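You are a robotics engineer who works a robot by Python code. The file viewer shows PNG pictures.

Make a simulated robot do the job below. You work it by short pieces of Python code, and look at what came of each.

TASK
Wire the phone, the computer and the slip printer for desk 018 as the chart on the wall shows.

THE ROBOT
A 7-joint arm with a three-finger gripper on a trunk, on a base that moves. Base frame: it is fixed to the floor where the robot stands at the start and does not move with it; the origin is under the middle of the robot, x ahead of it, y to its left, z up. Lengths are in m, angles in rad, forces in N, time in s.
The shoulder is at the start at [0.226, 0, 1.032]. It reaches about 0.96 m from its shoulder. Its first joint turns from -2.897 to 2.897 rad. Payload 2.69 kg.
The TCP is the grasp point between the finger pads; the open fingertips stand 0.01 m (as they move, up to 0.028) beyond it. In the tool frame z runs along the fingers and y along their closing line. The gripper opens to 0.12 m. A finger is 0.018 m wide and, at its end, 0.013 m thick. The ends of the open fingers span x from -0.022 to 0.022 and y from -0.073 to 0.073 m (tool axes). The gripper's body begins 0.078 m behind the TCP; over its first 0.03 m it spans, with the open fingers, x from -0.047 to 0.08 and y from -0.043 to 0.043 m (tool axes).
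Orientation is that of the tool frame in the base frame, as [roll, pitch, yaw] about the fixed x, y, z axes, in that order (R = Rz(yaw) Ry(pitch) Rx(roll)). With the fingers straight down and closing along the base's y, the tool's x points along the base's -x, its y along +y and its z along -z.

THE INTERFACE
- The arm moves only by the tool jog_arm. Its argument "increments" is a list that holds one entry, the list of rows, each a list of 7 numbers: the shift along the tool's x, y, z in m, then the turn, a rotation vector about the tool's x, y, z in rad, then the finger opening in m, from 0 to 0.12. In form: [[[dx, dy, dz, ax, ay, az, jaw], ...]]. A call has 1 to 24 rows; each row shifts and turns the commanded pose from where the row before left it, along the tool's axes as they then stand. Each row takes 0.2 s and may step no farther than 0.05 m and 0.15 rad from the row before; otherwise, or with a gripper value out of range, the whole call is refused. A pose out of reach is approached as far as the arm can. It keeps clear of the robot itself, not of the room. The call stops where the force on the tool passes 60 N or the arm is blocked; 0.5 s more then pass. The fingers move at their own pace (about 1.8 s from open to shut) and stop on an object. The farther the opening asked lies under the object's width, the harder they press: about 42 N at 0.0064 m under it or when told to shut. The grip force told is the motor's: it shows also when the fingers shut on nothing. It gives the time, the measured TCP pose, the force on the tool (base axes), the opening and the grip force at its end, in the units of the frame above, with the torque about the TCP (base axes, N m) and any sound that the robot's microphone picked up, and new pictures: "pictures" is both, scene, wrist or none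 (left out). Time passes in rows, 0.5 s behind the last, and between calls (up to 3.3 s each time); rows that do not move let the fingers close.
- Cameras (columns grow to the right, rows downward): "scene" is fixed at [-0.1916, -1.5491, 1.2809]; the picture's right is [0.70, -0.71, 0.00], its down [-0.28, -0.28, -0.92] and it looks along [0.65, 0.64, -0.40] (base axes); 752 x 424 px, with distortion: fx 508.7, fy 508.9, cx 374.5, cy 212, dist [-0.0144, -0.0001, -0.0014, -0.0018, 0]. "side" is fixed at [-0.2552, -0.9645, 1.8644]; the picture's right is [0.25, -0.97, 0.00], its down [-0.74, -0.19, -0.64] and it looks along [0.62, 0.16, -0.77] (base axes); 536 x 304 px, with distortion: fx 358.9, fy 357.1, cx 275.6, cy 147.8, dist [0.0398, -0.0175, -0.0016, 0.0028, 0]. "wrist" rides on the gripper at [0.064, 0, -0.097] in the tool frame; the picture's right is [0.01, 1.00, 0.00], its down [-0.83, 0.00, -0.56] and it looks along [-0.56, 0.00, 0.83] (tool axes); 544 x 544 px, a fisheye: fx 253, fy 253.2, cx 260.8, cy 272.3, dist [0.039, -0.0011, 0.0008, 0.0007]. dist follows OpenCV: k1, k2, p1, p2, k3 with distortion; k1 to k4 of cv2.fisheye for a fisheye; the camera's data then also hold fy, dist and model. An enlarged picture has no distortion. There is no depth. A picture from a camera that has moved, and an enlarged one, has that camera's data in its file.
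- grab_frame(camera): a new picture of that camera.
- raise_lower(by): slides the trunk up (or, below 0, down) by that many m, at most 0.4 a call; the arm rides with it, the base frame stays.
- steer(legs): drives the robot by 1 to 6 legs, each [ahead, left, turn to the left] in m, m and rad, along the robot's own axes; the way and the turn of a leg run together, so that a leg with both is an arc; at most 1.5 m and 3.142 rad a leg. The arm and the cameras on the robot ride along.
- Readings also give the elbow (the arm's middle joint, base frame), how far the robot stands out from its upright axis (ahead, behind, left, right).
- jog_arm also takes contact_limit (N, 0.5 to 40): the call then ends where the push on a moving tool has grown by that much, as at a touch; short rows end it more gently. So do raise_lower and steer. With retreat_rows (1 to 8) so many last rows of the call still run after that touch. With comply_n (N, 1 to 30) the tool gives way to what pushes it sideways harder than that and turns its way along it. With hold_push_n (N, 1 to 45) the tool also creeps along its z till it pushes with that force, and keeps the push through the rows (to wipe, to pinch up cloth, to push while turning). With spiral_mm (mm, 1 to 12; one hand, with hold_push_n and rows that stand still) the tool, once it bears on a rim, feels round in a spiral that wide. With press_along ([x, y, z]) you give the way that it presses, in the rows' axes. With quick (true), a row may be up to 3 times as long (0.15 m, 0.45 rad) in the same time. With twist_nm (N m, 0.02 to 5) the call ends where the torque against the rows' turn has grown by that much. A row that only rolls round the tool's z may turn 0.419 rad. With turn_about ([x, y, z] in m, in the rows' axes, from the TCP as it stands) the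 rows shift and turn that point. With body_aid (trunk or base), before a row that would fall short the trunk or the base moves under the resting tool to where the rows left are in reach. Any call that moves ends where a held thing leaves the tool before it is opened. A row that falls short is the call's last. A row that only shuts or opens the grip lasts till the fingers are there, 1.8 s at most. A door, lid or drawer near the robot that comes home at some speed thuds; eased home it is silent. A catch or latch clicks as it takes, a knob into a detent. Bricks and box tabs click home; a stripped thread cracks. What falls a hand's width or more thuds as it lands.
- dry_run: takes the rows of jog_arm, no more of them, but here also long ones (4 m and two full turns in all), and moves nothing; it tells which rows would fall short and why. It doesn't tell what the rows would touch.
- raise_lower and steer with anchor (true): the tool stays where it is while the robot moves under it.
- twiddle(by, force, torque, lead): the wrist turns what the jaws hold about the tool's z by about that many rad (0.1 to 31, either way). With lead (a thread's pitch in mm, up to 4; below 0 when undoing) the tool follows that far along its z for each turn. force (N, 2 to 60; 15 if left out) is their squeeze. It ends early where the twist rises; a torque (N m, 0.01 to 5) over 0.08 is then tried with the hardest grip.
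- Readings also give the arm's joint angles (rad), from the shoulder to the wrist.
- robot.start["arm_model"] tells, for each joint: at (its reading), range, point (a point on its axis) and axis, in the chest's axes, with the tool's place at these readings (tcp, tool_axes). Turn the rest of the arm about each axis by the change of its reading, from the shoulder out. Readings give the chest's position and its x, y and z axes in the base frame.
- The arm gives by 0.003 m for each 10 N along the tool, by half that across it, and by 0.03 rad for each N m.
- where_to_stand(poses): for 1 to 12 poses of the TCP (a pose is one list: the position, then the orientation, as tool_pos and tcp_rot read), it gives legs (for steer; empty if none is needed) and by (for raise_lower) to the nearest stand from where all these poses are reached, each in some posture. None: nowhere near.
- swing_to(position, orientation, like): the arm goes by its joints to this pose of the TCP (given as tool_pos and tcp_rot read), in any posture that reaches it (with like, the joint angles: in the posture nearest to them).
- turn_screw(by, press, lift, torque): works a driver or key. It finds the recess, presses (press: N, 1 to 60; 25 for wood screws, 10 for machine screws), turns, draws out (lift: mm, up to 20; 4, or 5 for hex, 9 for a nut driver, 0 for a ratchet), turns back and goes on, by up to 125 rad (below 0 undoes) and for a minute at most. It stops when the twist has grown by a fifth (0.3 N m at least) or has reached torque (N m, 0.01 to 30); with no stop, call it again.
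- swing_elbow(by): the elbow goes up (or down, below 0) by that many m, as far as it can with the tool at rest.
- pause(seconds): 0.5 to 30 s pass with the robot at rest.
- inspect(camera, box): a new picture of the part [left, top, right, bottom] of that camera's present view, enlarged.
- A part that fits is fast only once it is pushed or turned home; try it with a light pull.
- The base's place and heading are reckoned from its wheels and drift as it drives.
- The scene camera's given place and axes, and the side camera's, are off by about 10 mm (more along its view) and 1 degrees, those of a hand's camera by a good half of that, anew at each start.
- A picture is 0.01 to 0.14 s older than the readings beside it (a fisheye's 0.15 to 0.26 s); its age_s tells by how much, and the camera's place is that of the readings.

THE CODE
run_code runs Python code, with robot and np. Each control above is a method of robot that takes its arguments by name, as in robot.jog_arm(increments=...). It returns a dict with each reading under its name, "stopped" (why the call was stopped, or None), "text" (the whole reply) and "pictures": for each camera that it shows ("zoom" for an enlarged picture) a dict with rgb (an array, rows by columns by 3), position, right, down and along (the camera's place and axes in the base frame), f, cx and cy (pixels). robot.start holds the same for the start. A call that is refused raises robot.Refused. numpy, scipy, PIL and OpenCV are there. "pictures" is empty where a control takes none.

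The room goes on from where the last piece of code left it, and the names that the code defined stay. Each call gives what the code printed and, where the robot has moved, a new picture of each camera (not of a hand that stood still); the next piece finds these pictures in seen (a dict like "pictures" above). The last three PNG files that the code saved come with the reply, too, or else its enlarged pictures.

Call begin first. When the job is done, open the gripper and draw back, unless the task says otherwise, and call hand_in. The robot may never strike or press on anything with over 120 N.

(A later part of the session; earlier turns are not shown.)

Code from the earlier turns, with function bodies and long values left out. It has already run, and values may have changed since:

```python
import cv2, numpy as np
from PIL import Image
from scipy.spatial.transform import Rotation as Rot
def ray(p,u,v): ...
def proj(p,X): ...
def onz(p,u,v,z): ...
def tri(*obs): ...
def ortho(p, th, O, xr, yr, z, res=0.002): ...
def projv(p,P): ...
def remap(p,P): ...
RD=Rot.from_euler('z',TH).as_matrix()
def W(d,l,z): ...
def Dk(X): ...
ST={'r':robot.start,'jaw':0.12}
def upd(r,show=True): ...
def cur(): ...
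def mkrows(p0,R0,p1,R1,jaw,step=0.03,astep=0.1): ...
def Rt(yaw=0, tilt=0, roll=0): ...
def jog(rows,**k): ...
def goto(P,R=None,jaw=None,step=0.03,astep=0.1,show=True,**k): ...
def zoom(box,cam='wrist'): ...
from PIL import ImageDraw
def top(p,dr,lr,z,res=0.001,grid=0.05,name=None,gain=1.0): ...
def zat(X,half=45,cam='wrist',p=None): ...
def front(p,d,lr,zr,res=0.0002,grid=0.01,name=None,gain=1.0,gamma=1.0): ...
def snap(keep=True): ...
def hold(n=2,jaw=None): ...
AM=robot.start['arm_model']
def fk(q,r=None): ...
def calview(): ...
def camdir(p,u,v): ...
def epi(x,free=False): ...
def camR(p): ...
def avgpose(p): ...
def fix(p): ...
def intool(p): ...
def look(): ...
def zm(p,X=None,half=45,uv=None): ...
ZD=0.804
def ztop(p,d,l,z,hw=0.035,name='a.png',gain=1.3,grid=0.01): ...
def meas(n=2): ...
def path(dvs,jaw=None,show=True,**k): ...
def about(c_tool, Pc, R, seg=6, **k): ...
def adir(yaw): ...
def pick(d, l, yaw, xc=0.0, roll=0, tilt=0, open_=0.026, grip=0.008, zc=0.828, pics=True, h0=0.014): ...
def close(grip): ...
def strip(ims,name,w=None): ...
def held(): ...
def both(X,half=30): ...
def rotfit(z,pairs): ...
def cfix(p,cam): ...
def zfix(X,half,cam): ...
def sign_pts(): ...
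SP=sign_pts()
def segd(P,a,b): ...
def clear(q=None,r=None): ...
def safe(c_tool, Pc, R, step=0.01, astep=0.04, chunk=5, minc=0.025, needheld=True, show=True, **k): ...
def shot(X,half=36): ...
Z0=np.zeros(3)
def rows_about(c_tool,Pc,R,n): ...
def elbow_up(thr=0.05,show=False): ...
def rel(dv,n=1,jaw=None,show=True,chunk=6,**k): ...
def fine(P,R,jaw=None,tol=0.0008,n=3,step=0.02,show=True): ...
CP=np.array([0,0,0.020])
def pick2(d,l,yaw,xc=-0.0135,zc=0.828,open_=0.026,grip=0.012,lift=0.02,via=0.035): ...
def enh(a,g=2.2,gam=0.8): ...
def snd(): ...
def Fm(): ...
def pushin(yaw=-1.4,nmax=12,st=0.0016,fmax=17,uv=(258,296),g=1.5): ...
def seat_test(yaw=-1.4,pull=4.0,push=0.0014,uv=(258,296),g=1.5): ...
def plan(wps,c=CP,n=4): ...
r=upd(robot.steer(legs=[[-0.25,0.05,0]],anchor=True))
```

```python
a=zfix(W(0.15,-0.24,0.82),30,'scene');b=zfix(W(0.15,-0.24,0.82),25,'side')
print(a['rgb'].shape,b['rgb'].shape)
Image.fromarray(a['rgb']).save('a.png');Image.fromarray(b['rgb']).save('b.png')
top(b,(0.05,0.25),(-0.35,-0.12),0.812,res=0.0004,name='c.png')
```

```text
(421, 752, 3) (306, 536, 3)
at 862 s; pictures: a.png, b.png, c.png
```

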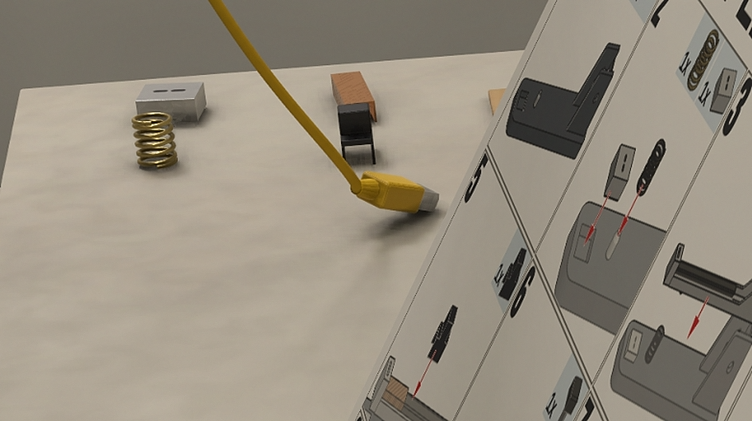

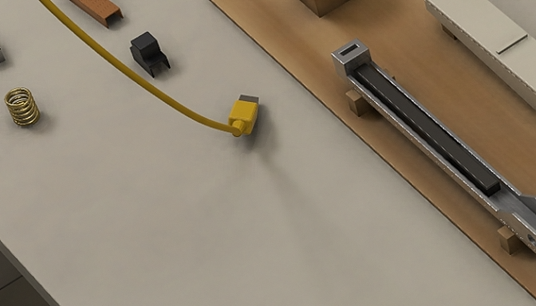

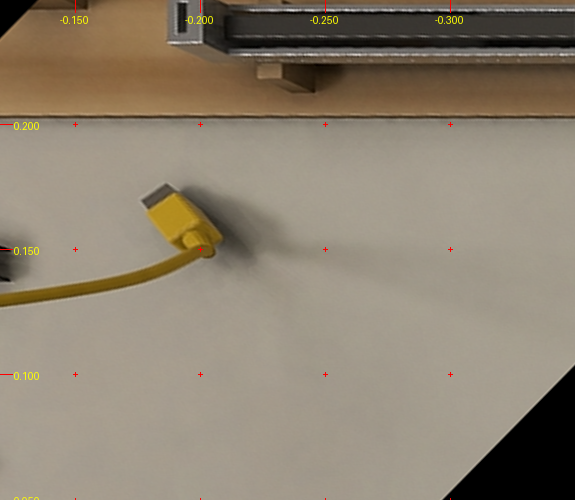

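```python
ims=[];ims2=[]
for Pc in [W(0.12,-0.24,1.315),W(0.11,-0.25,1.29),W(0.10,-0.27,1.26)]:
    ok=safe(CP,Pc,Rt(yaw=22,tilt=75),step=0.005,astep=0.02,chunk=12);hold(4)
    ims.append(zfix(W(0.15,-0.2,0.82),30,'scene')['rgb'][:,176:576]);b=zfix(W(0.15,-0.2,0.82),25,'side')
    ims2.append(np.array(top(b,(0.11,0.21),(-0.25,-0.15),0.814,res=0.00025)))
strip(ims,'a.png',420);strip(ims2,'b.png',420)
```

```text
at [ 0.1194 -0.239   1.3164] ang err 0.3 elbow [-0.2773 -0.0761  1.1895] q [-1.421, 1.955, 0.654, 2.065, -1.169, -1.587, -1.073] w 0.0121 worst 0.43 {'upper': 0.488, 'elbow': 0.669, 'fore': 0.505, 'wrist': 0.491, 'hand': 0.431, 'cam': 0.437, 'fing': 0.43}
at [ 0.1097 -0.2511  1.2887] ang err 0.4 elbow [-0.2799 -0.0696  1.1763] q [-1.428, 1.927, 0.661, 2.157, -1.159, -1.614, -1.129] w 0.0121 worst 0.41 {'upper': 0.488, 'elbow': 0.67, 'fore': 0.492, 'wrist': 0.478, 'hand': 0.414, 'cam': 0.423, 'fing': 0.41}
at [ 0.0991 -0.2688  1.261 ] ang err 0.4 elbow [-0.2798 -0.0681  1.1748] q [-1.431, 1.913, 0.681, 2.271, -1.136, -1.639, -1.223] w 0.0121 worst 0.382 {'upper': 0.488, 'elbow': 0.669, 'fore': 0.472, 'wrist': 0.458, 'hand': 0.389, 'cam': 0.403, 'fing': 0.382}
at 870 s; pictures: scene, wrist, side, a.png, b.png
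```

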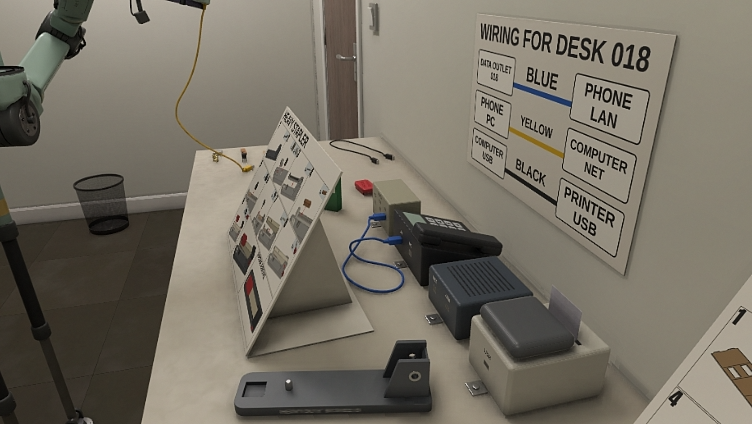

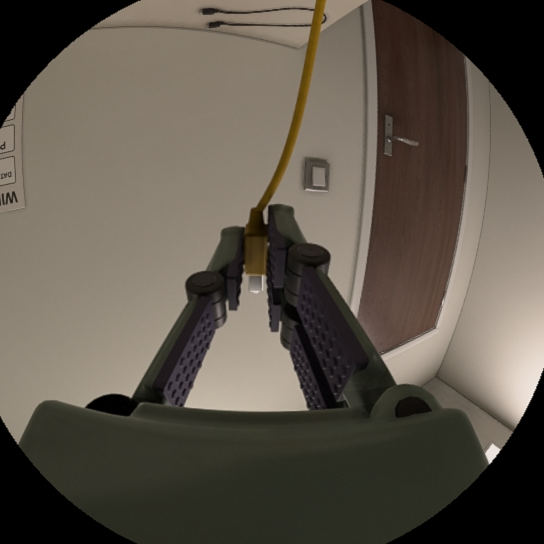

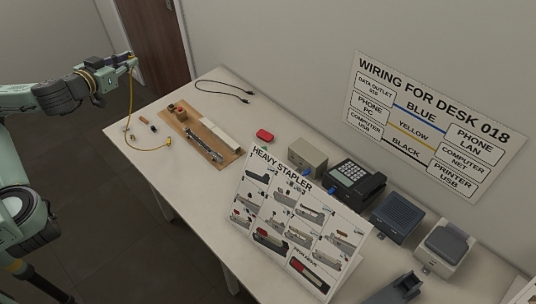

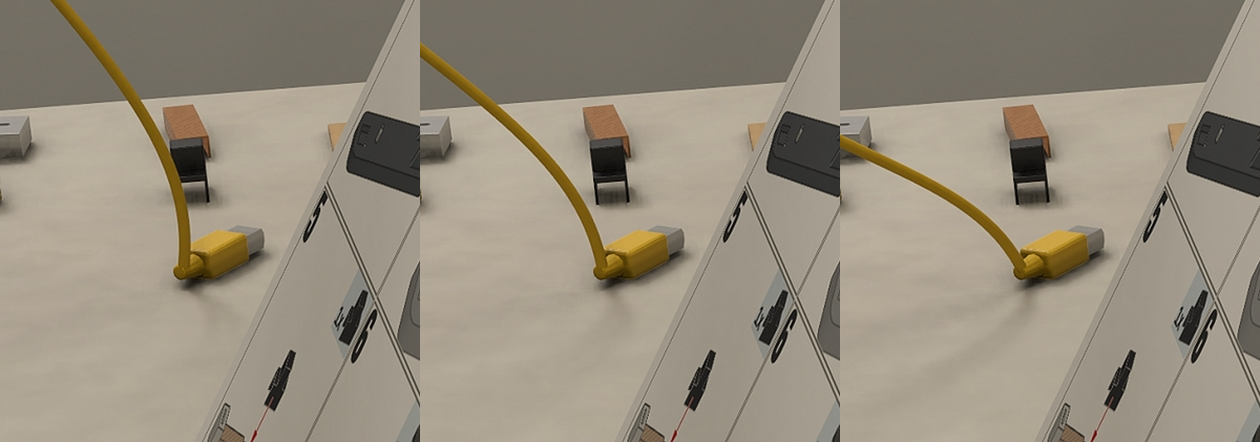

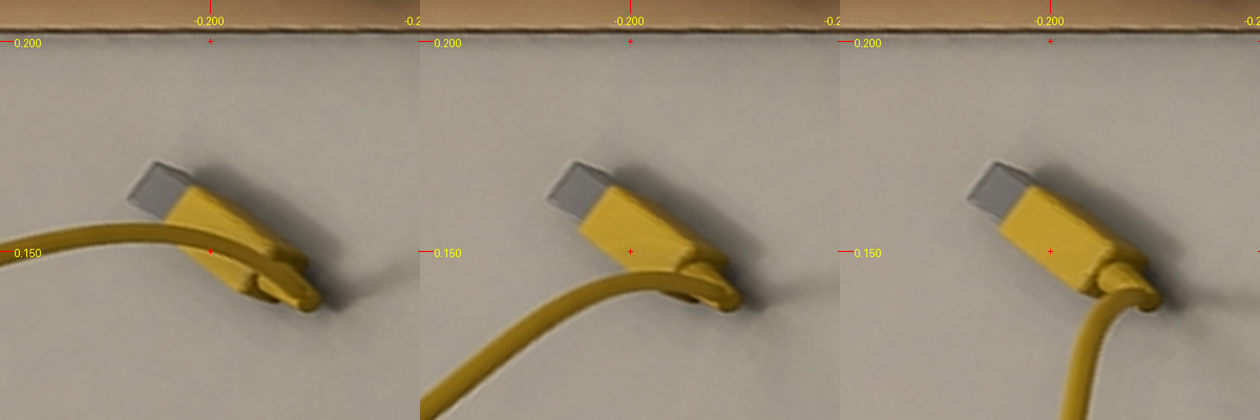

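```python
def wire(p,c,yaw,w,h,nw,nh,nl=0.013,bl=0.025,sc=3,half=70,col=(255,0,0)):
    a=adir(yaw);y=adir(yaw+90);z=np.array([0,0,1.]);C=np.array([c[0],c[1],ZD+h/2])
    u0,v0=proj(p,W(*C));u0=int(u0);v0=int(v0)
    im=Image.fromarray(p['rgb']).crop((u0-half,v0-half,u0+half,v0+half)).resize((2*half*sc,2*half*sc),Image.LANCZOS);dd=ImageDraw.Draw(im)
    for x0,x1,ww,hh in ((-bl/2,bl/2,w,h),(bl/2,bl/2+nl,nw,nh)):
        V={(i,j,k):(np.array(proj(p,W(*(C+a*(x0,x1)[i]+y*(j-.5)*ww+z*(k-.5)*hh))))-[u0-half,v0-half]+0.5)*sc for i in(0,1) for j in(0,1) for k in(0,1)}
        for A in V:
            for B in V:
                if sum(abs(x-y_) for x,y_ in zip(A,B))==1: dd.line([tuple(V[A]),tuple(V[B])],fill=col)
    return np.array(im)
a=zfix(W(0.155,-0.2,0.81),30,'scene');b=zfix(W(0.155,-0.2,0.81),25,'side')
ims=[]
for pp in (a,b):
    for w,h,nw,nh in ((.015,.012,.0117,.0076),(.012,.015,.0076,.0117)):
        ims.append(wire(pp,(0.1535,-0.203),55,w,h,nw,nh,half=60 if pp is a else 40,sc=4 if pp is a else 6))
strip(ims[:2],'a.png',600);strip(ims[2:],'b.png',600)
```

```text
at 870 s; pictures: a.png, b.png
```

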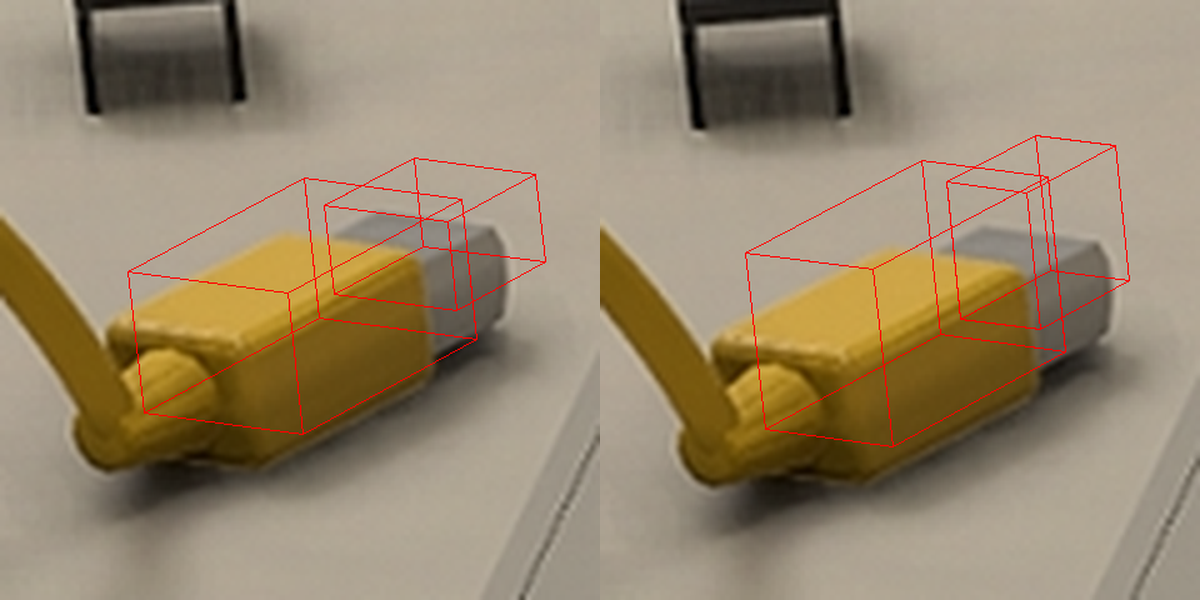

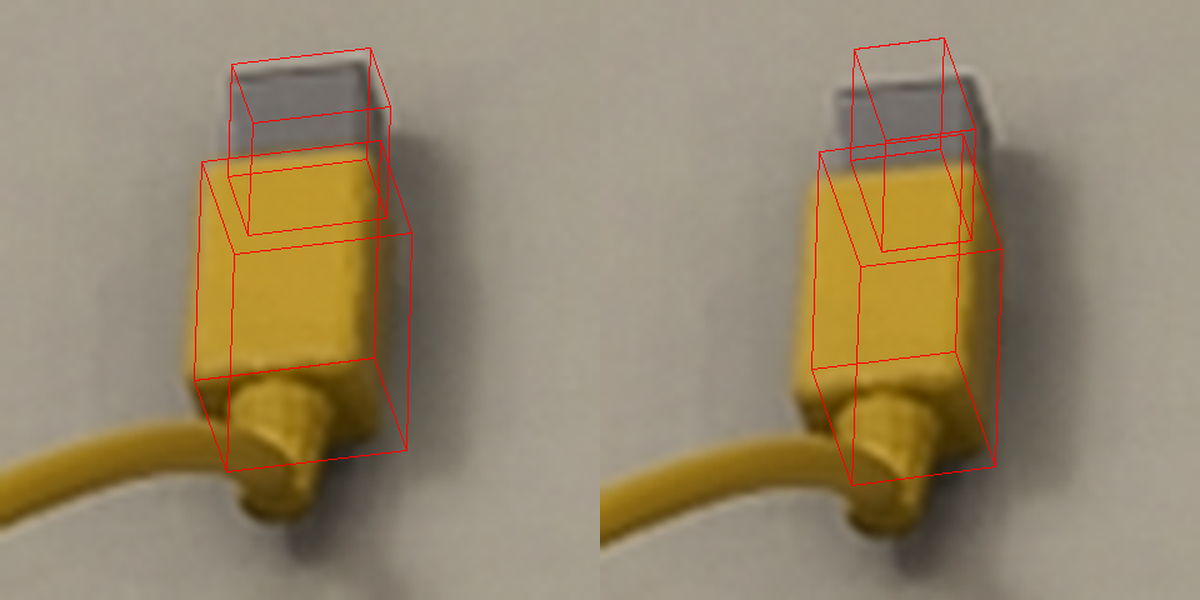

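```python
ims=[]
for Pc,R in [(W(0.12,-0.42,1.19),Rt(yaw=5,tilt=55)),(W(0.10,-0.54,1.06),Rt(yaw=-30,tilt=25)),(W(0.07,-0.63,0.92),Rt(yaw=-65,tilt=5))]:
    ok=safe(CP,Pc,R,step=0.01,astep=0.04,chunk=8)
    b=zfix(W(0.1,-0.4,0.82),70,'side');ims.append(b['rgb'])
    if not ok: break
strip(ims,'a.png',500)
```

```text
at [ 0.1178 -0.4183  1.1893] ang err 0.2 elbow [-0.1868 -0.1174  1.2032] q [-1.124, 2.0, 0.784, 2.154, -1.454, -1.641, -1.236] w 0.0121 worst 0.225 {'upper': 0.488, 'elbow': 0.59, 'fore': 0.418, 'wrist': 0.404, 'hand': 0.28, 'cam': 0.322, 'fing': 0.225}
at [ 0.1018 -0.5412  1.0595] ang err 0.2 elbow [-0.0945 -0.1682  1.1525] q [-0.81, 1.871, 1.016, 1.997, -1.78, -1.609, -0.775] w 0.0121 worst 0.104 {'upper': 0.477, 'elbow': 0.482, 'fore': 0.304, 'wrist': 0.29, 'hand': 0.167, 'cam': 0.25, 'fing': 0.104}
at [ 0.0683 -0.6283  0.9199] ang err 0.4 elbow [-0.0155 -0.2639  1.1037] q [-0.466, 1.754, 1.326, 1.876, -1.801, -1.663, -0.311] w 0.0121 worst 0.045 {'upper': 0.373, 'elbow': 0.351, 'fore': 0.168, 'wrist': 0.154, 'hand': 0.08, 'cam': 0.146, 'fing': 0.045}
at 886 s; pictures: scene, wrist, side, a.png
```

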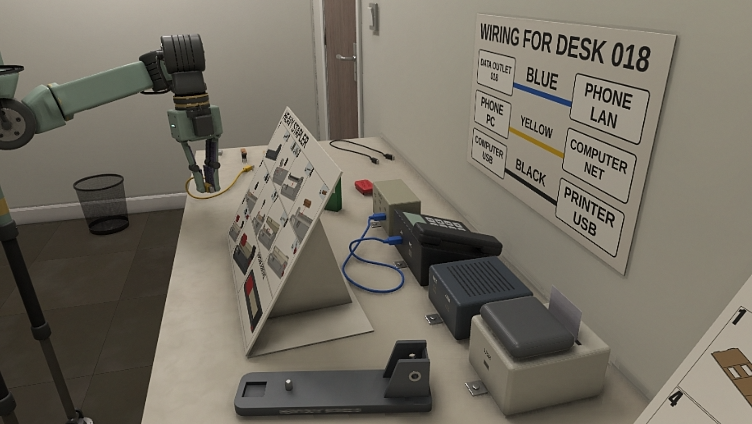

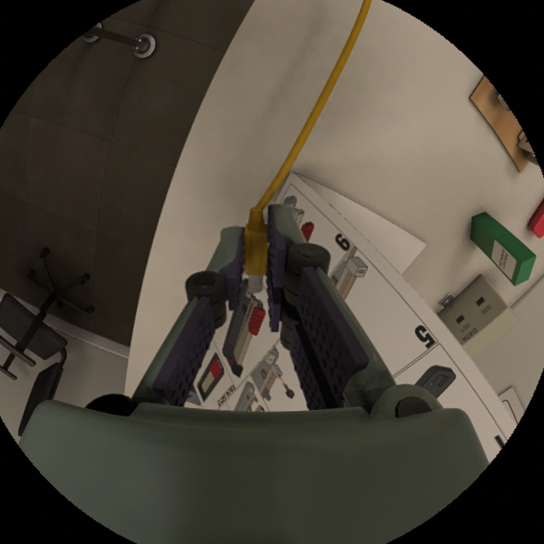

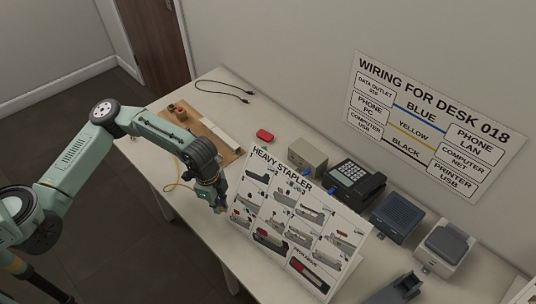

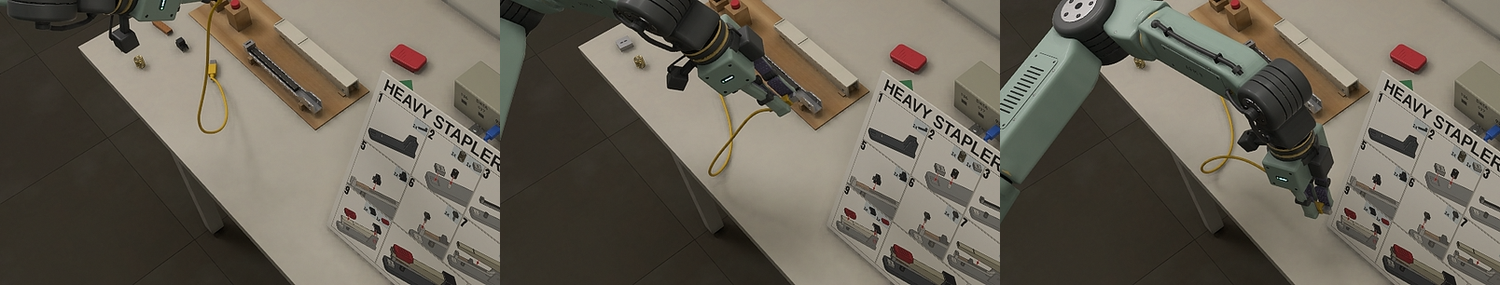

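```python
p=meas(2)
top(p,(-0.05,0.22),(-0.80,-0.40),0.805,res=0.0005,name='a.png')
b=zfix(W(0.1,-0.35,0.82),45,'side');top(b,(-0.05,0.22),(-0.60,-0.12),0.807,res=0.0005,name='b.png')
```

```text
at 886 s; pictures: scene, wrist, side, a.png, b.png
```

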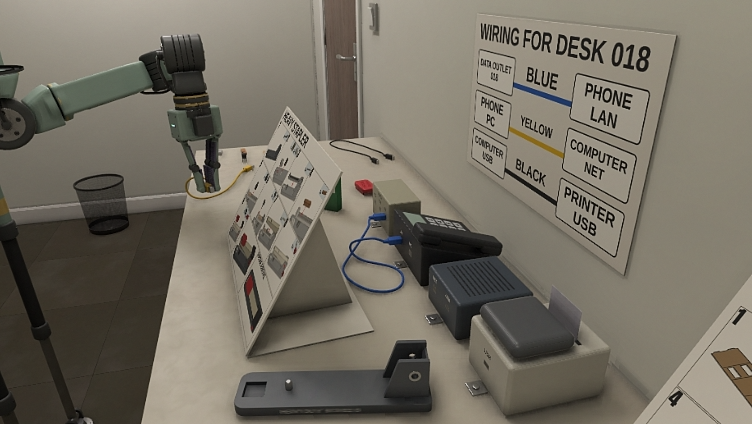

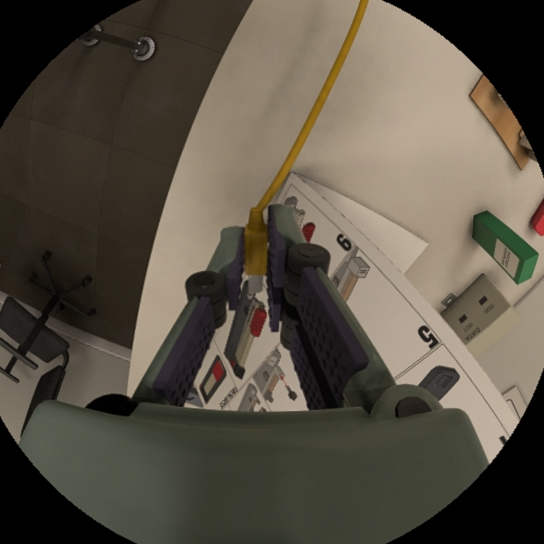

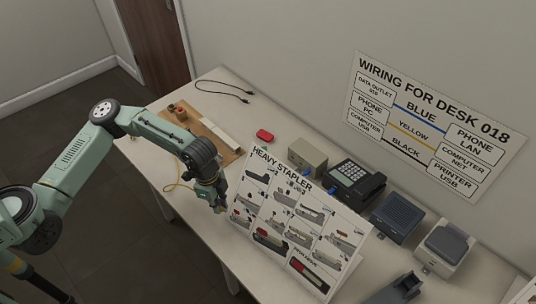

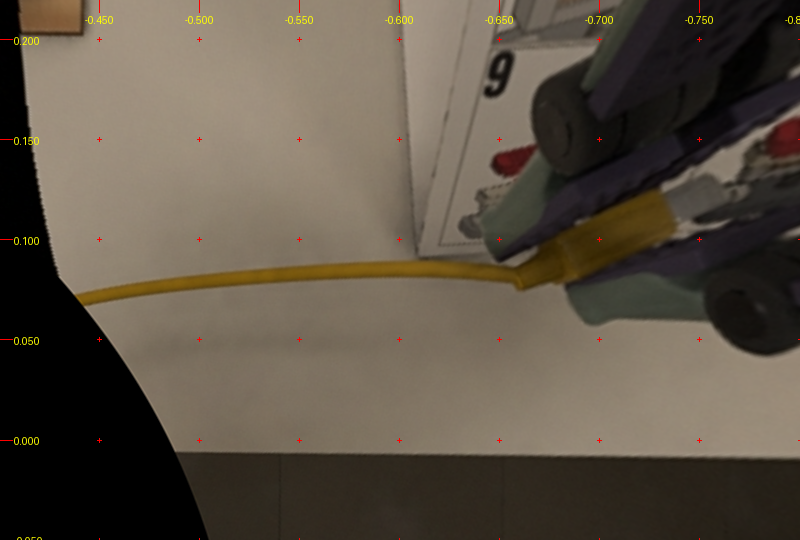

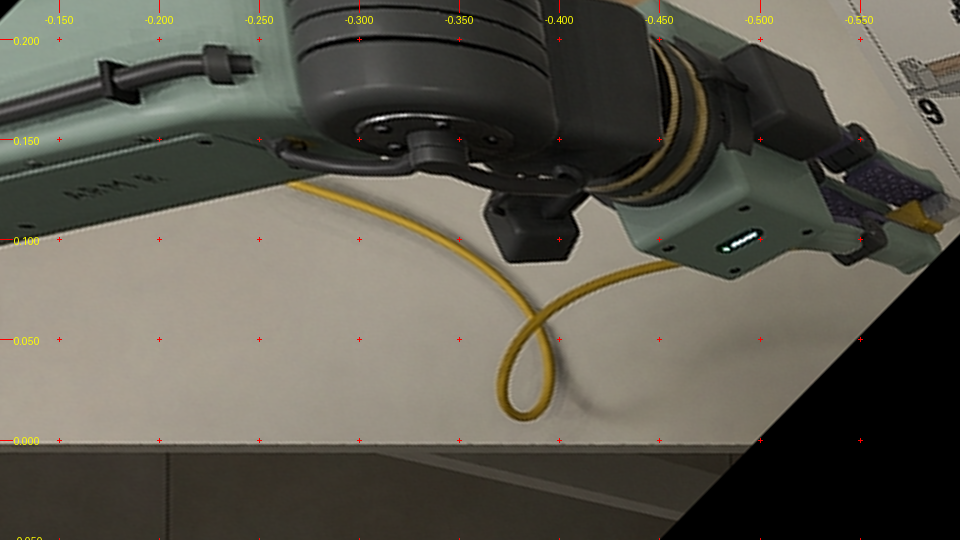

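```python
ok=safe(CP,W(0.085,-0.545,0.87),Rt(yaw=-70),step=0.01)
ok=safe(CP,W(0.085,-0.540,0.822),Rt(yaw=-70),step=0.008)
r=rel([0,0,-0.02],12,contact_limit=3.0)
hold(1,0.03);hold(5)
rel([0,0,0.06],6)
b=zfix(W(0.1,-0.35,0.82),55,'side');top(b,(-0.05,0.22),(-0.60,-0.12),0.807,res=0.0005,name='b.png')
```

```text
at [ 0.0868 -0.5465  0.8702] ang err 0.5 elbow [-0.0378 -0.2087  1.0726] q [-0.632, 1.677, 1.396, 1.934, -1.735, -1.689, -0.098] w 0.0121 worst 0.028 {'upper': 0.418, 'elbow': 0.398, 'fore': 0.133, 'wrist': 0.119, 'hand': 0.056, 'cam': 0.143, 'fing': 0.037}
at [ 0.0856 -0.5376  0.8224] ang err 0.4 elbow [-0.0405 -0.1994  1.0548] q [-0.654, 1.621, 1.485, 1.974, -1.648, -1.634, -0.091] w 0.0121 worst 0.035 {'upper': 0.419, 'elbow': 0.401, 'fore': 0.115, 'wrist': 0.101, 'hand': 0.043, 'cam': 0.131, 'fing': 0.036}
t 894.5 stop stopped in row 4: the force on the tool changed by as much as was asked; the commanded pose now lies on the row's line, as far along as the tool got desk [ 0.0837 -0.5392  0.8284] F [-0.6861  0.1711  0.7   ] w 0.0121 ff 23.0
   clear ('fing', 0.034)
t 897.7 stop None desk [ 0.0832 -0.5373  0.8895] F [ 0.1372 -0.0342  0.6   ] w 0.0306 ff 0.0
   clear ('fing', 0.045)
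at 898 s; pictures: scene, wrist, side, b.png
```

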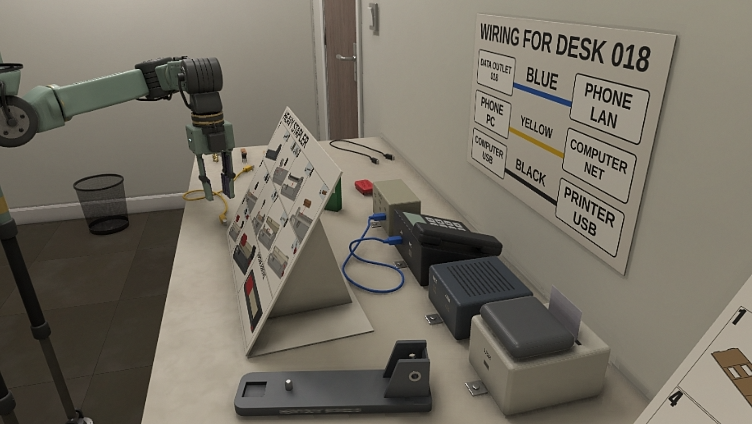

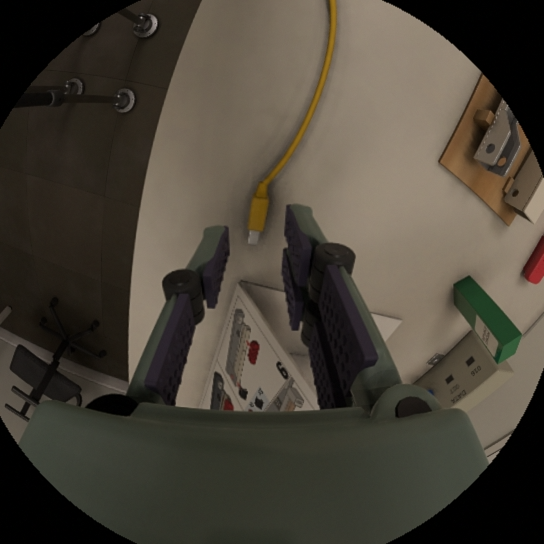

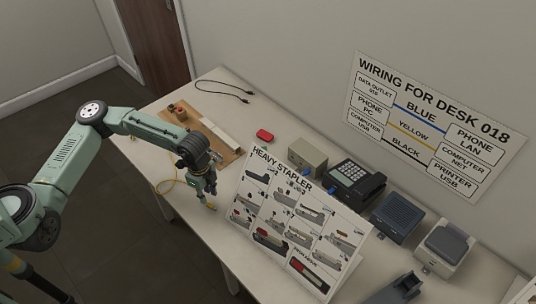

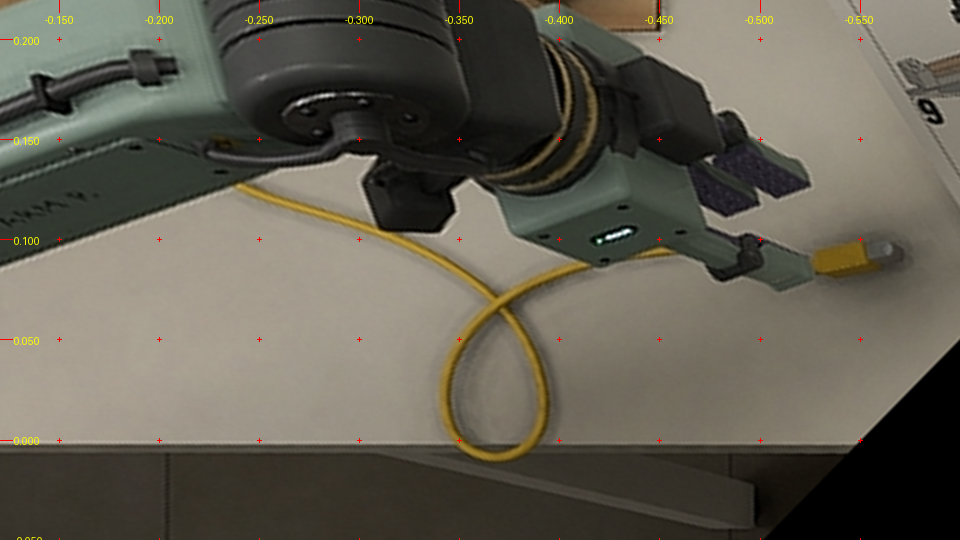

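```python
ok=safe(Z0,W(0.08,-0.45,0.95),Rt(yaw=-40),step=0.02,astep=0.08,needheld=False)
ok=safe(Z0,W(0.14,-0.22,0.93),Rt(yaw=55),step=0.02,astep=0.08,needheld=False)
hold(2,0.026)
p=fine(W(0.146,-0.213,0.862),Rt(yaw=55),n=2,step=0.015)
ztop(p,0.153,-0.203,0.816,0.035,'a.png')
Image.fromarray(zm(p,uv=(261,220),half=70)['rgb']).save('b.png')
```

```text
at [ 0.0803 -0.4514  0.9487] ang err 0.3 elbow [-0.1007 -0.1452  1.1251] q [-0.883, 1.812, 1.314, 1.972, -1.892, -1.705, -0.436] w 0.0306 worst 0.111 {'upper': 0.479, 'elbow': 0.495, 'fore': 0.21, 'wrist': 0.196, 'hand': 0.145, 'cam': 0.234, 'fing': 0.136}
at [ 0.1403 -0.221   0.9294] ang err 0.1 elbow [-0.1931 -0.0821  1.1394] q [-1.211, 1.866, 1.492, 1.686, -1.873, -1.613, -1.449] w 0.0306 worst 0.184 {'upper': 0.49, 'elbow': 0.598, 'fore': 0.367, 'wrist': 0.353, 'hand': 0.337, 'cam': 0.325, 'fing': 0.351}
fine [ 0.1469 -0.2129  0.862 ] err [-0.8995 -0.1188 -0.014 ] [-0.0095 -0.1303  0.2908] F [-0.1645 -0.1922  0.34  ] w 0.0265 ('cam', 0.323)
at 910 s; pictures: scene, wrist, side, a.png, b.png
```

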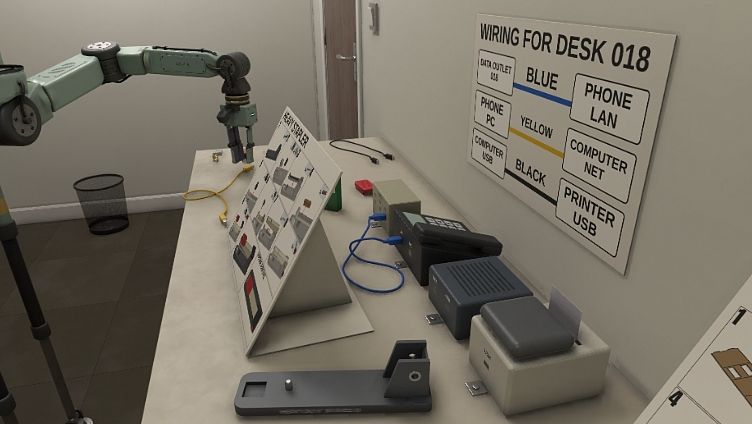

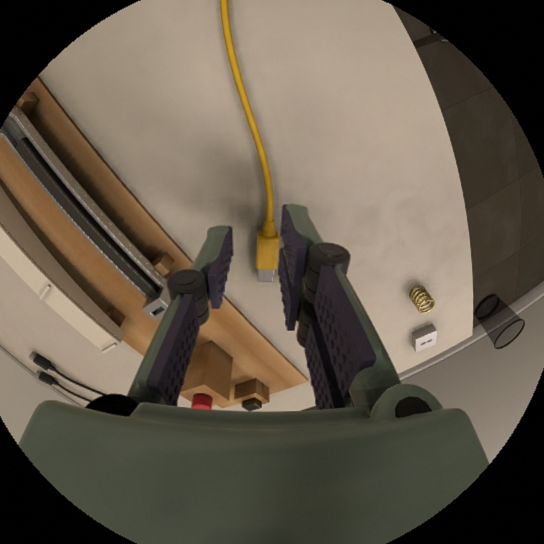

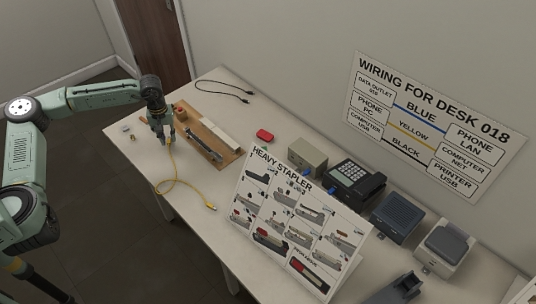

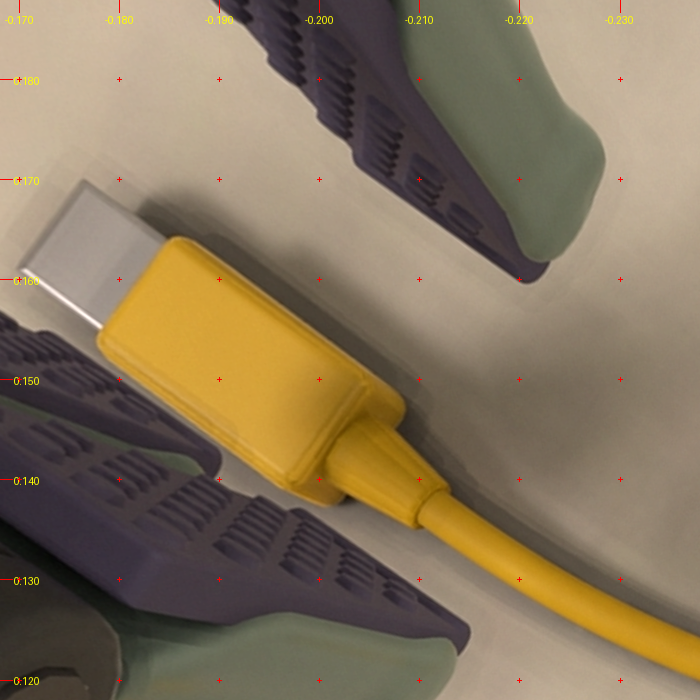

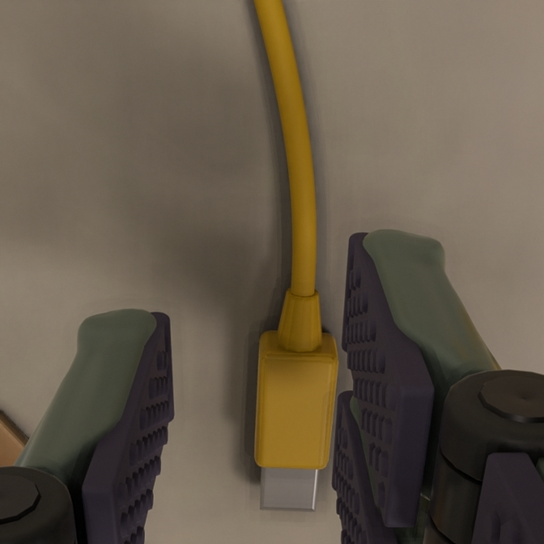

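```python
print(pick2(0.152,-0.1917,53.5,xc=-0.0125,open_=0.026,grip=0.012,lift=0.03,via=0))
```

```text
fine [ 0.144  -0.2013  0.843 ] err [ 0.5849 -0.4032  0.0161] [-0.0723  0.1348  0.1215] F [ 0.0103 -0.0755 -0.05  ] w 0.0265 ('cam', 0.334)
touch z 0.8277999999999999 stopped in row 4: the force on the tool changed by as much as was asked; the commanded pose now lies on the row's line, as far along as the tool got
t 918.5 stop None desk [ 0.1444 -0.202   0.8278] F [-0.7369 -0.9094  0.9   ] w 0.0151 ff 15.7
t 920.6 stop None desk [ 0.1442 -0.2022  0.859 ] F [-0.6346  0.0853  0.3   ] w 0.0151 ff 14.7
   clear ('cam', 0.335)
t 921.3 stop None desk [ 0.1443 -0.2024  0.8589] F [-0.3425 -0.7891 -0.1   ] w 0.0151 ff 15.1
True
at 921 s; pictures: scene, wrist, side, a.png
```

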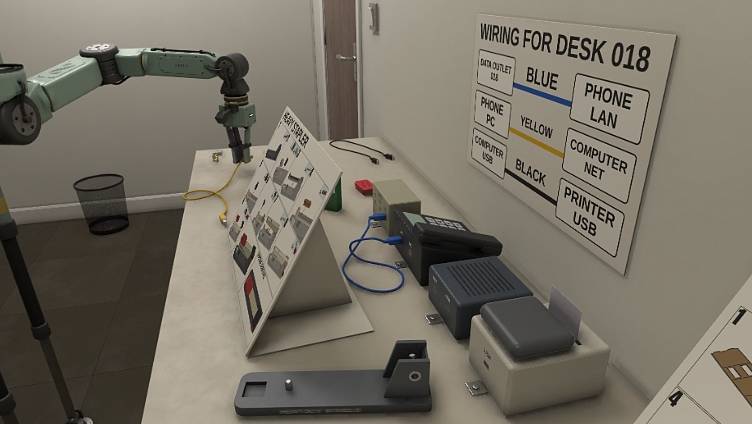

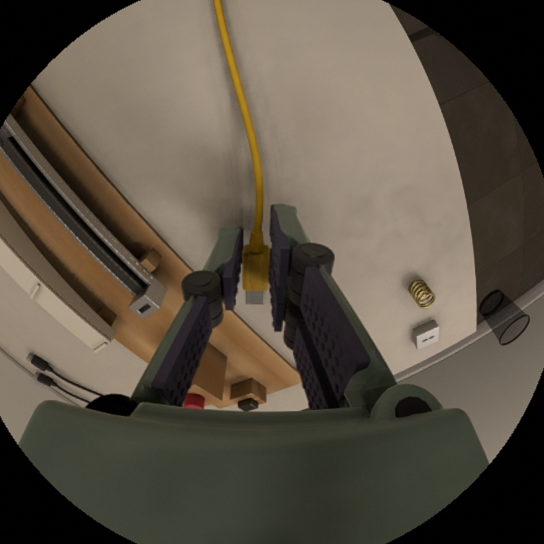

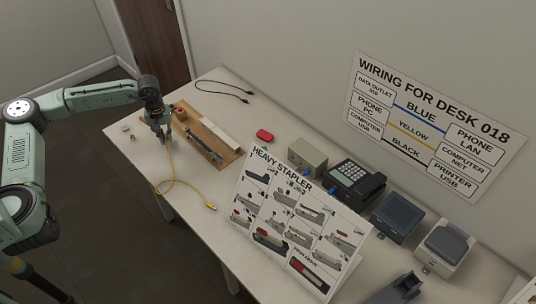

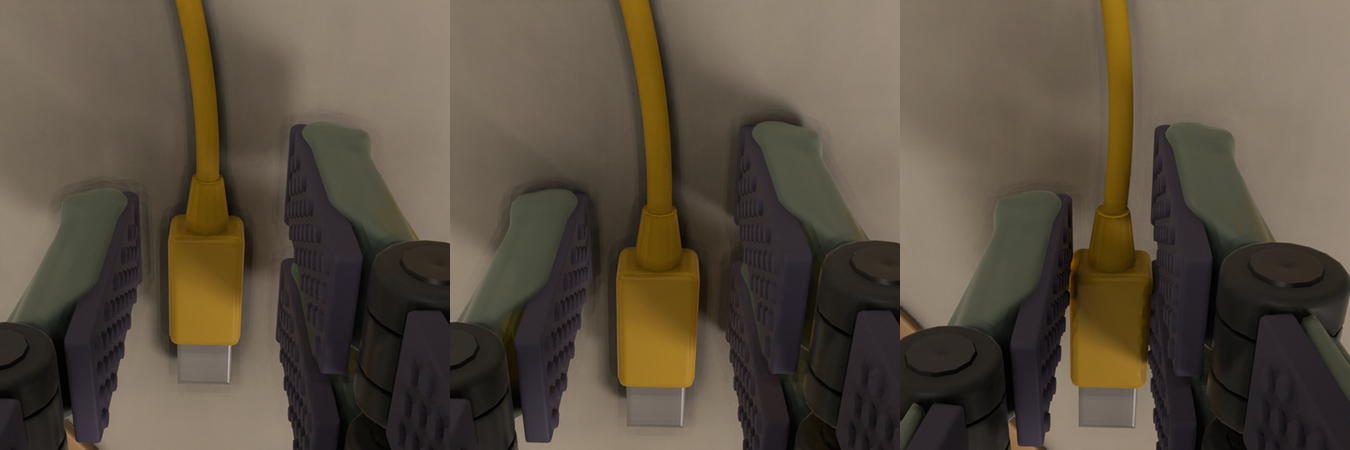

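```python
print(SP.shape,SP.min(0),SP.max(0))
r=ST['r'];print(r['chest position'],Dk(r['chest position']),r['chest axes'],r['robot x, y, heading'])
```

```text
(1344, 3) [ 0.095 -1.018  0.807] [ 0.292 -0.607  1.064]
[-0.0814, -0.1849, 1.0327] [-0.4454 -0.3935  1.0327] [[0.8601, -0.5101, 0.0], [0.5101, 0.8601, 0.0], [0.0, 0.0, 1.0]] [-0.191, -0.1222, -0.54]
at 921 s; pictures: none, as the robot has not moved
```

```python
from scipy.optimize import least_squares
RNG=np.array(AM['range'])
def fake(bd,bl,hd=0.):
    Rz=Rot.from_euler('z',hd,degrees=True).as_matrix()
    return {'chest axes':(RD@Rz).T,'chest position':W(bd,bl,1.0315)+RD@Rz@np.array([0.1263,0.0015,0])}
def ik(P,R,rr,q0,q2=None):
    def f(q):
        pts,Rq=fk(q,rr);e=np.r_[(pts[7]-P)*10,Rot.from_matrix(Rq@R.T).as_rotvec()]
        return np.r_[e,0.3*(q[1]-q2)] if q2 is not None else e
    s=least_squares(f,np.clip(q0,RNG[:,0]+1e-3,RNG[:,1]-1e-3),bounds=(RNG[:,0],RNG[:,1]),max_nfev=40)
    return s.x,np.linalg.norm(s.fun[:6])
qL=np.array([-0.531,2.002,1.77,1.758,-1.972,-1.319,-1.124])
qR=qL*np.array([-1,1,-1,1,-1,1,-1])
def best(d,l,z,bd,bl,hd=0,q0=qL,yaw=0,tilt=0,q2=2.1):
    rr=fake(bd,bl,hd);q,e=ik(W(d,l,z),Rt(yaw=yaw,tilt=tilt),rr,q0,q2);c=clear(q,rr)
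    return round(e,3),min(c['upper'],c['elbow'],c['fore']),c['wrist'],c['hand'],c['cam'],np.round(Dk(fk(q,rr)[0][3]),2),np.round(q,2)
for nm,(d,l,z) in dict(PC=(0.372,-0.858,0.861),NET=(0.37,-0.985,0.861),NETdesk=(0.35,-0.985,0.828),USB=(0.37,-1.035,0.861),USBdesk=(0.35,-1.06,0.828),PRN=(0.37,-1.17,0.861)).items():
    print(nm)
    for off in (0.3,0.15,0,-0.15,-0.3):
        print('  L',round(l+off,2),best(d,l,z,-0.325,l+off))
    for off in (0.0,-0.15,-0.3):
        print('  R',round(l+off,2),best(d,l,z,-0.325,l+off,q0=qR))
```

```text
PC
  L -0.56 (np.float64(0.0), 0.048, 0.054, 0.055, 0.066, array([ 0.22, -0.55,  1.2 ]), array([-0.13,  2.1 ,  1.99,  1.55, -2.14, -1.22, -1.2 ]))
  L -0.71 (np.float64(0.0), 0.041, 0.054, 0.055, 0.066, array([ 0.19, -0.57,  1.21]), array([-0.56,  2.1 ,  1.84,  1.82, -2.05, -1.22, -1.09]))
  L -0.86 (np.float64(0.0), 0.029, 0.054, 0.055, 0.066, array([ 0.12, -0.63,  1.21]), array([-0.93,  2.1 ,  1.79,  1.9 , -2.03, -1.22, -0.83]))
  L -1.01 (np.float64(0.0), 0.021, 0.054, 0.055, 0.066, array([ 0.05, -0.73,  1.21]), array([-1.18,  2.1 ,  1.84,  1.82, -2.05, -1.22, -0.48]))
  L -1.16 (np.float64(0.0), 0.017, 0.054, 0.055, 0.066, array([ 0.03, -0.86,  1.2 ]), array([-1.27,  2.1 ,  1.98,  1.56, -2.14, -1.22, -0.07]))
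  R -0.86 (np.float64(0.0), 0.025, 0.054, 0.055, 0.066, array([ 0.12, -1.09,  1.21]), array([ 0.93,  2.1 , -1.79,  1.9 ,  2.03, -1.22,  0.83]))
  R -1.01 (np.float64(0.0), 0.034, 0.054, 0.055, 0.066, array([ 0.19, -1.15,  1.21]), array([ 0.57,  2.1 , -1.84,  1.82,  2.05, -1.22,  1.09]))
  R -1.16 (np.float64(0.0), 0.039, 0.054, 0.055, 0.066, array([ 0.22, -1.17,  1.2 ]), array([ 0.14,  2.1 , -1.98,  1.56,  2.14, -1.22,  1.2 ]))
NET
  L -0.69 (np.float64(0.0), 0.042, 0.044, 0.044, 0.045, array([ 0.22, -0.67,  1.2 ]), array([-0.14,  2.1 ,  1.98,  1.56, -2.14, -1.22, -1.21]))
  L -0.83 (np.float64(0.0), 0.036, 0.044, 0.044, 0.045, array([ 0.19, -0.69,  1.21]), array([-0.57,  2.1 ,  1.84,  1.82, -2.05, -1.22, -1.1 ]))
  L -0.98 (np.float64(0.0), 0.025, 0.044, 0.044, 0.045, array([ 0.12, -0.75,  1.21]), array([-0.93,  2.1 ,  1.79,  1.91, -2.03, -1.22, -0.84]))
  L -1.14 (np.float64(0.0), 0.017, 0.044, 0.044, 0.045, array([ 0.05, -0.85,  1.21]), array([-1.19,  2.1 ,  1.83,  1.83, -2.05, -1.22, -0.48]))
  L -1.28 (np.float64(0.0), 0.014, 0.044, 0.044, 0.045, array([ 0.02, -0.99,  1.2 ]), array([-1.28,  2.1 ,  1.98,  1.57, -2.14, -1.22, -0.08]))
  R -0.98 (np.float64(0.0), 0.027, 0.044, 0.044, 0.045, array([ 0.12, -1.22,  1.21]), array([ 0.94,  2.1 , -1.79,  1.91,  2.03, -1.22,  0.83]))
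  R -1.14 (np.float64(0.0), 0.039, 0.044, 0.044, 0.045, array([ 0.18, -1.28,  1.21]), array([ 0.57,  2.1 , -1.83,  1.83,  2.05, -1.22,  1.09]))
  R -1.28 (np.float64(0.0), 0.044, 0.044, 0.044, 0.045, array([ 0.22, -1.3 ,  1.2 ]), array([ 0.14,  2.1 , -1.98,  1.57,  2.14, -1.22,  1.21]))
NETdesk
  L -0.69 (np.float64(0.0), 0.016, 0.019, 0.024, 0.026, array([ 0.22, -0.68,  1.2 ]), array([-0.12,  2.1 ,  2.04,  1.65, -2.12, -1.13, -1.27]))
  L -0.83 (np.float64(0.0), 0.009, 0.019, 0.024, 0.026, array([ 0.19, -0.69,  1.2 ]), array([-0.56,  2.1 ,  1.9 ,  1.91, -2.01, -1.13, -1.16]))
  L -0.98 (np.float64(0.0), -0.004, 0.019, 0.024, 0.026, array([ 0.12, -0.75,  1.2 ]), array([-0.94,  2.1 ,  1.85,  1.99, -1.98, -1.13, -0.89]))
  L -1.14 (np.float64(0.0), -0.013, 0.019, 0.024, 0.026, array([ 0.05, -0.85,  1.2 ]), array([-1.21,  2.1 ,  1.89,  1.91, -2.01, -1.13, -0.51]))
  L -1.28 (np.float64(0.0), -0.017, 0.019, 0.024, 0.026, array([ 0.01, -0.98,  1.2 ]), array([-1.31,  2.1 ,  2.03,  1.65, -2.12, -1.13, -0.09]))
  R -0.98 (np.float64(0.0), -0.002, 0.019, 0.024, 0.026, array([ 0.11, -1.22,  1.2 ]), array([ 0.95,  2.1 , -1.85,  1.99,  1.98, -1.13,  0.88]))
  R -1.14 (np.float64(0.0), 0.012, 0.019, 0.024, 0.026, array([ 0.19, -1.28,  1.2 ]), array([ 0.57,  2.1 , -1.9 ,  1.91,  2.01, -1.13,  1.15]))
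  R -1.28 (np.float64(0.0), 0.017, 0.019, 0.024, 0.026, array([ 0.22, -1.29,  1.2 ]), array([ 0.13,  2.1 , -2.03,  1.65,  2.12, -1.13,  1.27]))
USB
  L -0.73 (np.float64(0.0), 0.04, 0.044, 0.044, 0.057, array([ 0.22, -0.72,  1.2 ]), array([-0.14,  2.1 ,  1.98,  1.56, -2.14, -1.22, -1.21]))
  L -0.88 (np.float64(0.0), 0.034, 0.044, 0.044, 0.057, array([ 0.19, -0.74,  1.21]), array([-0.57,  2.1 ,  1.84,  1.82, -2.05, -1.22, -1.1 ]))
  L -1.03 (np.float64(0.0), 0.024, 0.044, 0.044, 0.057, array([ 0.12, -0.8 ,  1.21]), array([-0.93,  2.1 ,  1.79,  1.91, -2.03, -1.22, -0.84]))
  L -1.18 (np.float64(0.0), 0.016, 0.044, 0.044, 0.057, array([ 0.05, -0.9 ,  1.21]), array([-1.19,  2.1 ,  1.83,  1.83, -2.05, -1.22, -0.48]))
  L -1.33 (np.float64(0.0), 0.017, 0.044, 0.044, 0.057, array([ 0.02, -1.04,  1.2 ]), array([-1.28,  2.1 ,  1.98,  1.57, -2.14, -1.22, -0.08]))
  R -1.03 (np.float64(0.0), 0.048, 0.044, 0.044, 0.057, array([ 0.12, -1.27,  1.21]), array([ 0.94,  2.1 , -1.79,  1.91,  2.03, -1.22,  0.83]))
  R -1.18 (np.float64(0.0), 0.056, 0.044, 0.044, 0.057, array([ 0.18, -1.33,  1.21]), array([ 0.57,  2.1 , -1.83,  1.83,  2.05, -1.22,  1.09]))
  R -1.33 (np.float64(0.0), 0.057, 0.044, 0.044, 0.057, array([ 0.22, -1.35,  1.2 ]), array([ 0.14,  2.1 , -1.98,  1.57,  2.14, -1.22,  1.21]))
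USBdesk
  L -0.76 (np.float64(0.0), 0.012, 0.029, 0.034, 0.066, array([ 0.22, -0.75,  1.2 ]), array([-0.12,  2.1 ,  2.04,  1.65, -2.12, -1.13, -1.27]))
  L -0.91 (np.float64(0.0), 0.005, 0.029, 0.034, 0.066, array([ 0.19, -0.77,  1.2 ]), array([-0.56,  2.1 ,  1.9 ,  1.91, -2.01, -1.13, -1.16]))
  L -1.06 (np.float64(0.0), -0.006, 0.029, 0.034, 0.066, array([ 0.12, -0.82,  1.2 ]), array([-0.94,  2.1 ,  1.85,  1.99, -1.98, -1.13, -0.89]))
  L -1.21 (np.float64(0.0), -0.011, 0.029, 0.034, 0.066, array([ 0.05, -0.92,  1.2 ]), array([-1.21,  2.1 ,  1.89,  1.91, -2.01, -1.13, -0.51]))
  L -1.36 (np.float64(0.0), 0.007, 0.029, 0.034, 0.066, array([ 0.01, -1.06,  1.2 ]), array([-1.31,  2.1 ,  2.03,  1.65, -2.12, -1.13, -0.09]))
  R -1.06 (np.float64(0.0), 0.041, 0.029, 0.034, 0.066, array([ 0.11, -1.29,  1.2 ]), array([ 0.95,  2.1 , -1.85,  1.99,  1.98, -1.13,  0.88]))
  R -1.21 (np.float64(0.0), 0.043, 0.029, 0.034, 0.066, array([ 0.19, -1.35,  1.2 ]), array([ 0.57,  2.1 , -1.9 ,  1.91,  2.01, -1.13,  1.15]))
  R -1.36 (np.float64(0.0), 0.043, 0.029, 0.034, 0.066, array([ 0.22, -1.37,  1.2 ]), array([ 0.13,  2.1 , -2.03,  1.65,  2.12, -1.13,  1.27]))
PRN
  L -0.87 (np.float64(0.0), 0.04, 0.126, 0.128, 0.149, array([ 0.22, -0.86,  1.2 ]), array([-0.14,  2.1 ,  1.98,  1.56, -2.14, -1.22, -1.21]))
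  L -1.02 (np.float64(0.0), 0.04, 0.126, 0.128, 0.149, array([ 0.19, -0.88,  1.21]), array([-0.57,  2.1 ,  1.84,  1.82, -2.05, -1.22, -1.1 ]))
  L -1.17 (np.float64(0.0), 0.051, 0.126, 0.128, 0.149, array([ 0.12, -0.94,  1.21]), array([-0.93,  2.1 ,  1.79,  1.91, -2.03, -1.22, -0.84]))
  L -1.32 (np.float64(0.0), 0.085, 0.126, 0.128, 0.149, array([ 0.05, -1.04,  1.21]), array([-1.19,  2.1 ,  1.83,  1.83, -2.05, -1.22, -0.48]))
  L -1.47 (np.float64(0.0), 0.121, 0.126, 0.128, 0.149, array([ 0.02, -1.17,  1.2 ]), array([-1.28,  2.1 ,  1.98,  1.57, -2.14, -1.22, -0.08]))
  R -1.17 (np.float64(0.0), 0.14, 0.126, 0.128, 0.149, array([ 0.12, -1.4 ,  1.21]), array([ 0.94,  2.1 , -1.79,  1.91,  2.03, -1.22,  0.83]))
  R -1.32 (np.float64(0.0), 0.14, 0.126, 0.128, 0.149, array([ 0.18, -1.46,  1.21]), array([ 0.57,  2.1 , -1.83,  1.83,  2.05, -1.22,  1.09]))
  R -1.47 (np.float64(0.0), 0.14, 0.126, 0.128, 0.149, array([ 0.22, -1.48,  1.2 ]), array([ 0.14,  2.1 , -1.98,  1.57,  2.14, -1.22,  1.21]))
at 921 s; pictures: none, as the robot has not moved
```

```python
CP2=np.array([-0.0125,0,0.018])
wps=[(W(0.13,-0.28,0.98),Rt(yaw=45,tilt=10)),(W(0.12,-0.38,1.15),Rt(yaw=25,tilt=45)),(W(0.11,-0.45,1.30),Rt(yaw=10,tilt=75)),(W(0.11,-0.47,1.55),Rt(yaw=0,tilt=90))]
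t=plan(wps,CP2);print(t)
ims=[]
if 'every row' in t:
    for Pc,R in wps[:3]:
        ok=safe(CP2,Pc,R,step=0.01,astep=0.04,chunk=12)
        ims.append(zfix(W(0.1,-0.42,0.86),55,'side')['rgb'])
        if not ok: break
    strip(ims,'a.png',500)
```

```text
every row is in reach
at [ 0.1292 -0.2797  0.9799] ang err 0.3 elbow [-0.1909 -0.0958  1.171 ] q [-1.189, 1.937, 1.316, 1.881, -1.827, -1.676, -1.524] w 0.0151 worst 0.278 {'upper': 0.489, 'elbow': 0.597, 'fore': 0.322, 'wrist': 0.308, 'hand': 0.278, 'cam': 0.286, 'fing': 0.292}
at [ 0.1208 -0.3794  1.1487] ang err 0.2 elbow [-0.1839 -0.136   1.2319] q [-1.098, 2.089, 0.948, 2.112, -1.541, -1.785, -1.524] w 0.0151 worst 0.236 {'upper': 0.49, 'elbow': 0.583, 'fore': 0.371, 'wrist': 0.357, 'hand': 0.26, 'cam': 0.298, 'fing': 0.236}
at [ 0.1089 -0.4512  1.3013] ang err 0.3 elbow [-0.173  -0.1545  1.2411] q [-1.021, 2.11, 0.724, 2.176, -1.173, -1.747, -1.368] w 0.0151 worst 0.251 {'upper': 0.489, 'elbow': 0.567, 'fore': 0.444, 'wrist': 0.43, 'hand': 0.316, 'cam': 0.33, 'fing': 0.27}
at 936 s; pictures: scene, wrist, side, a.png
```

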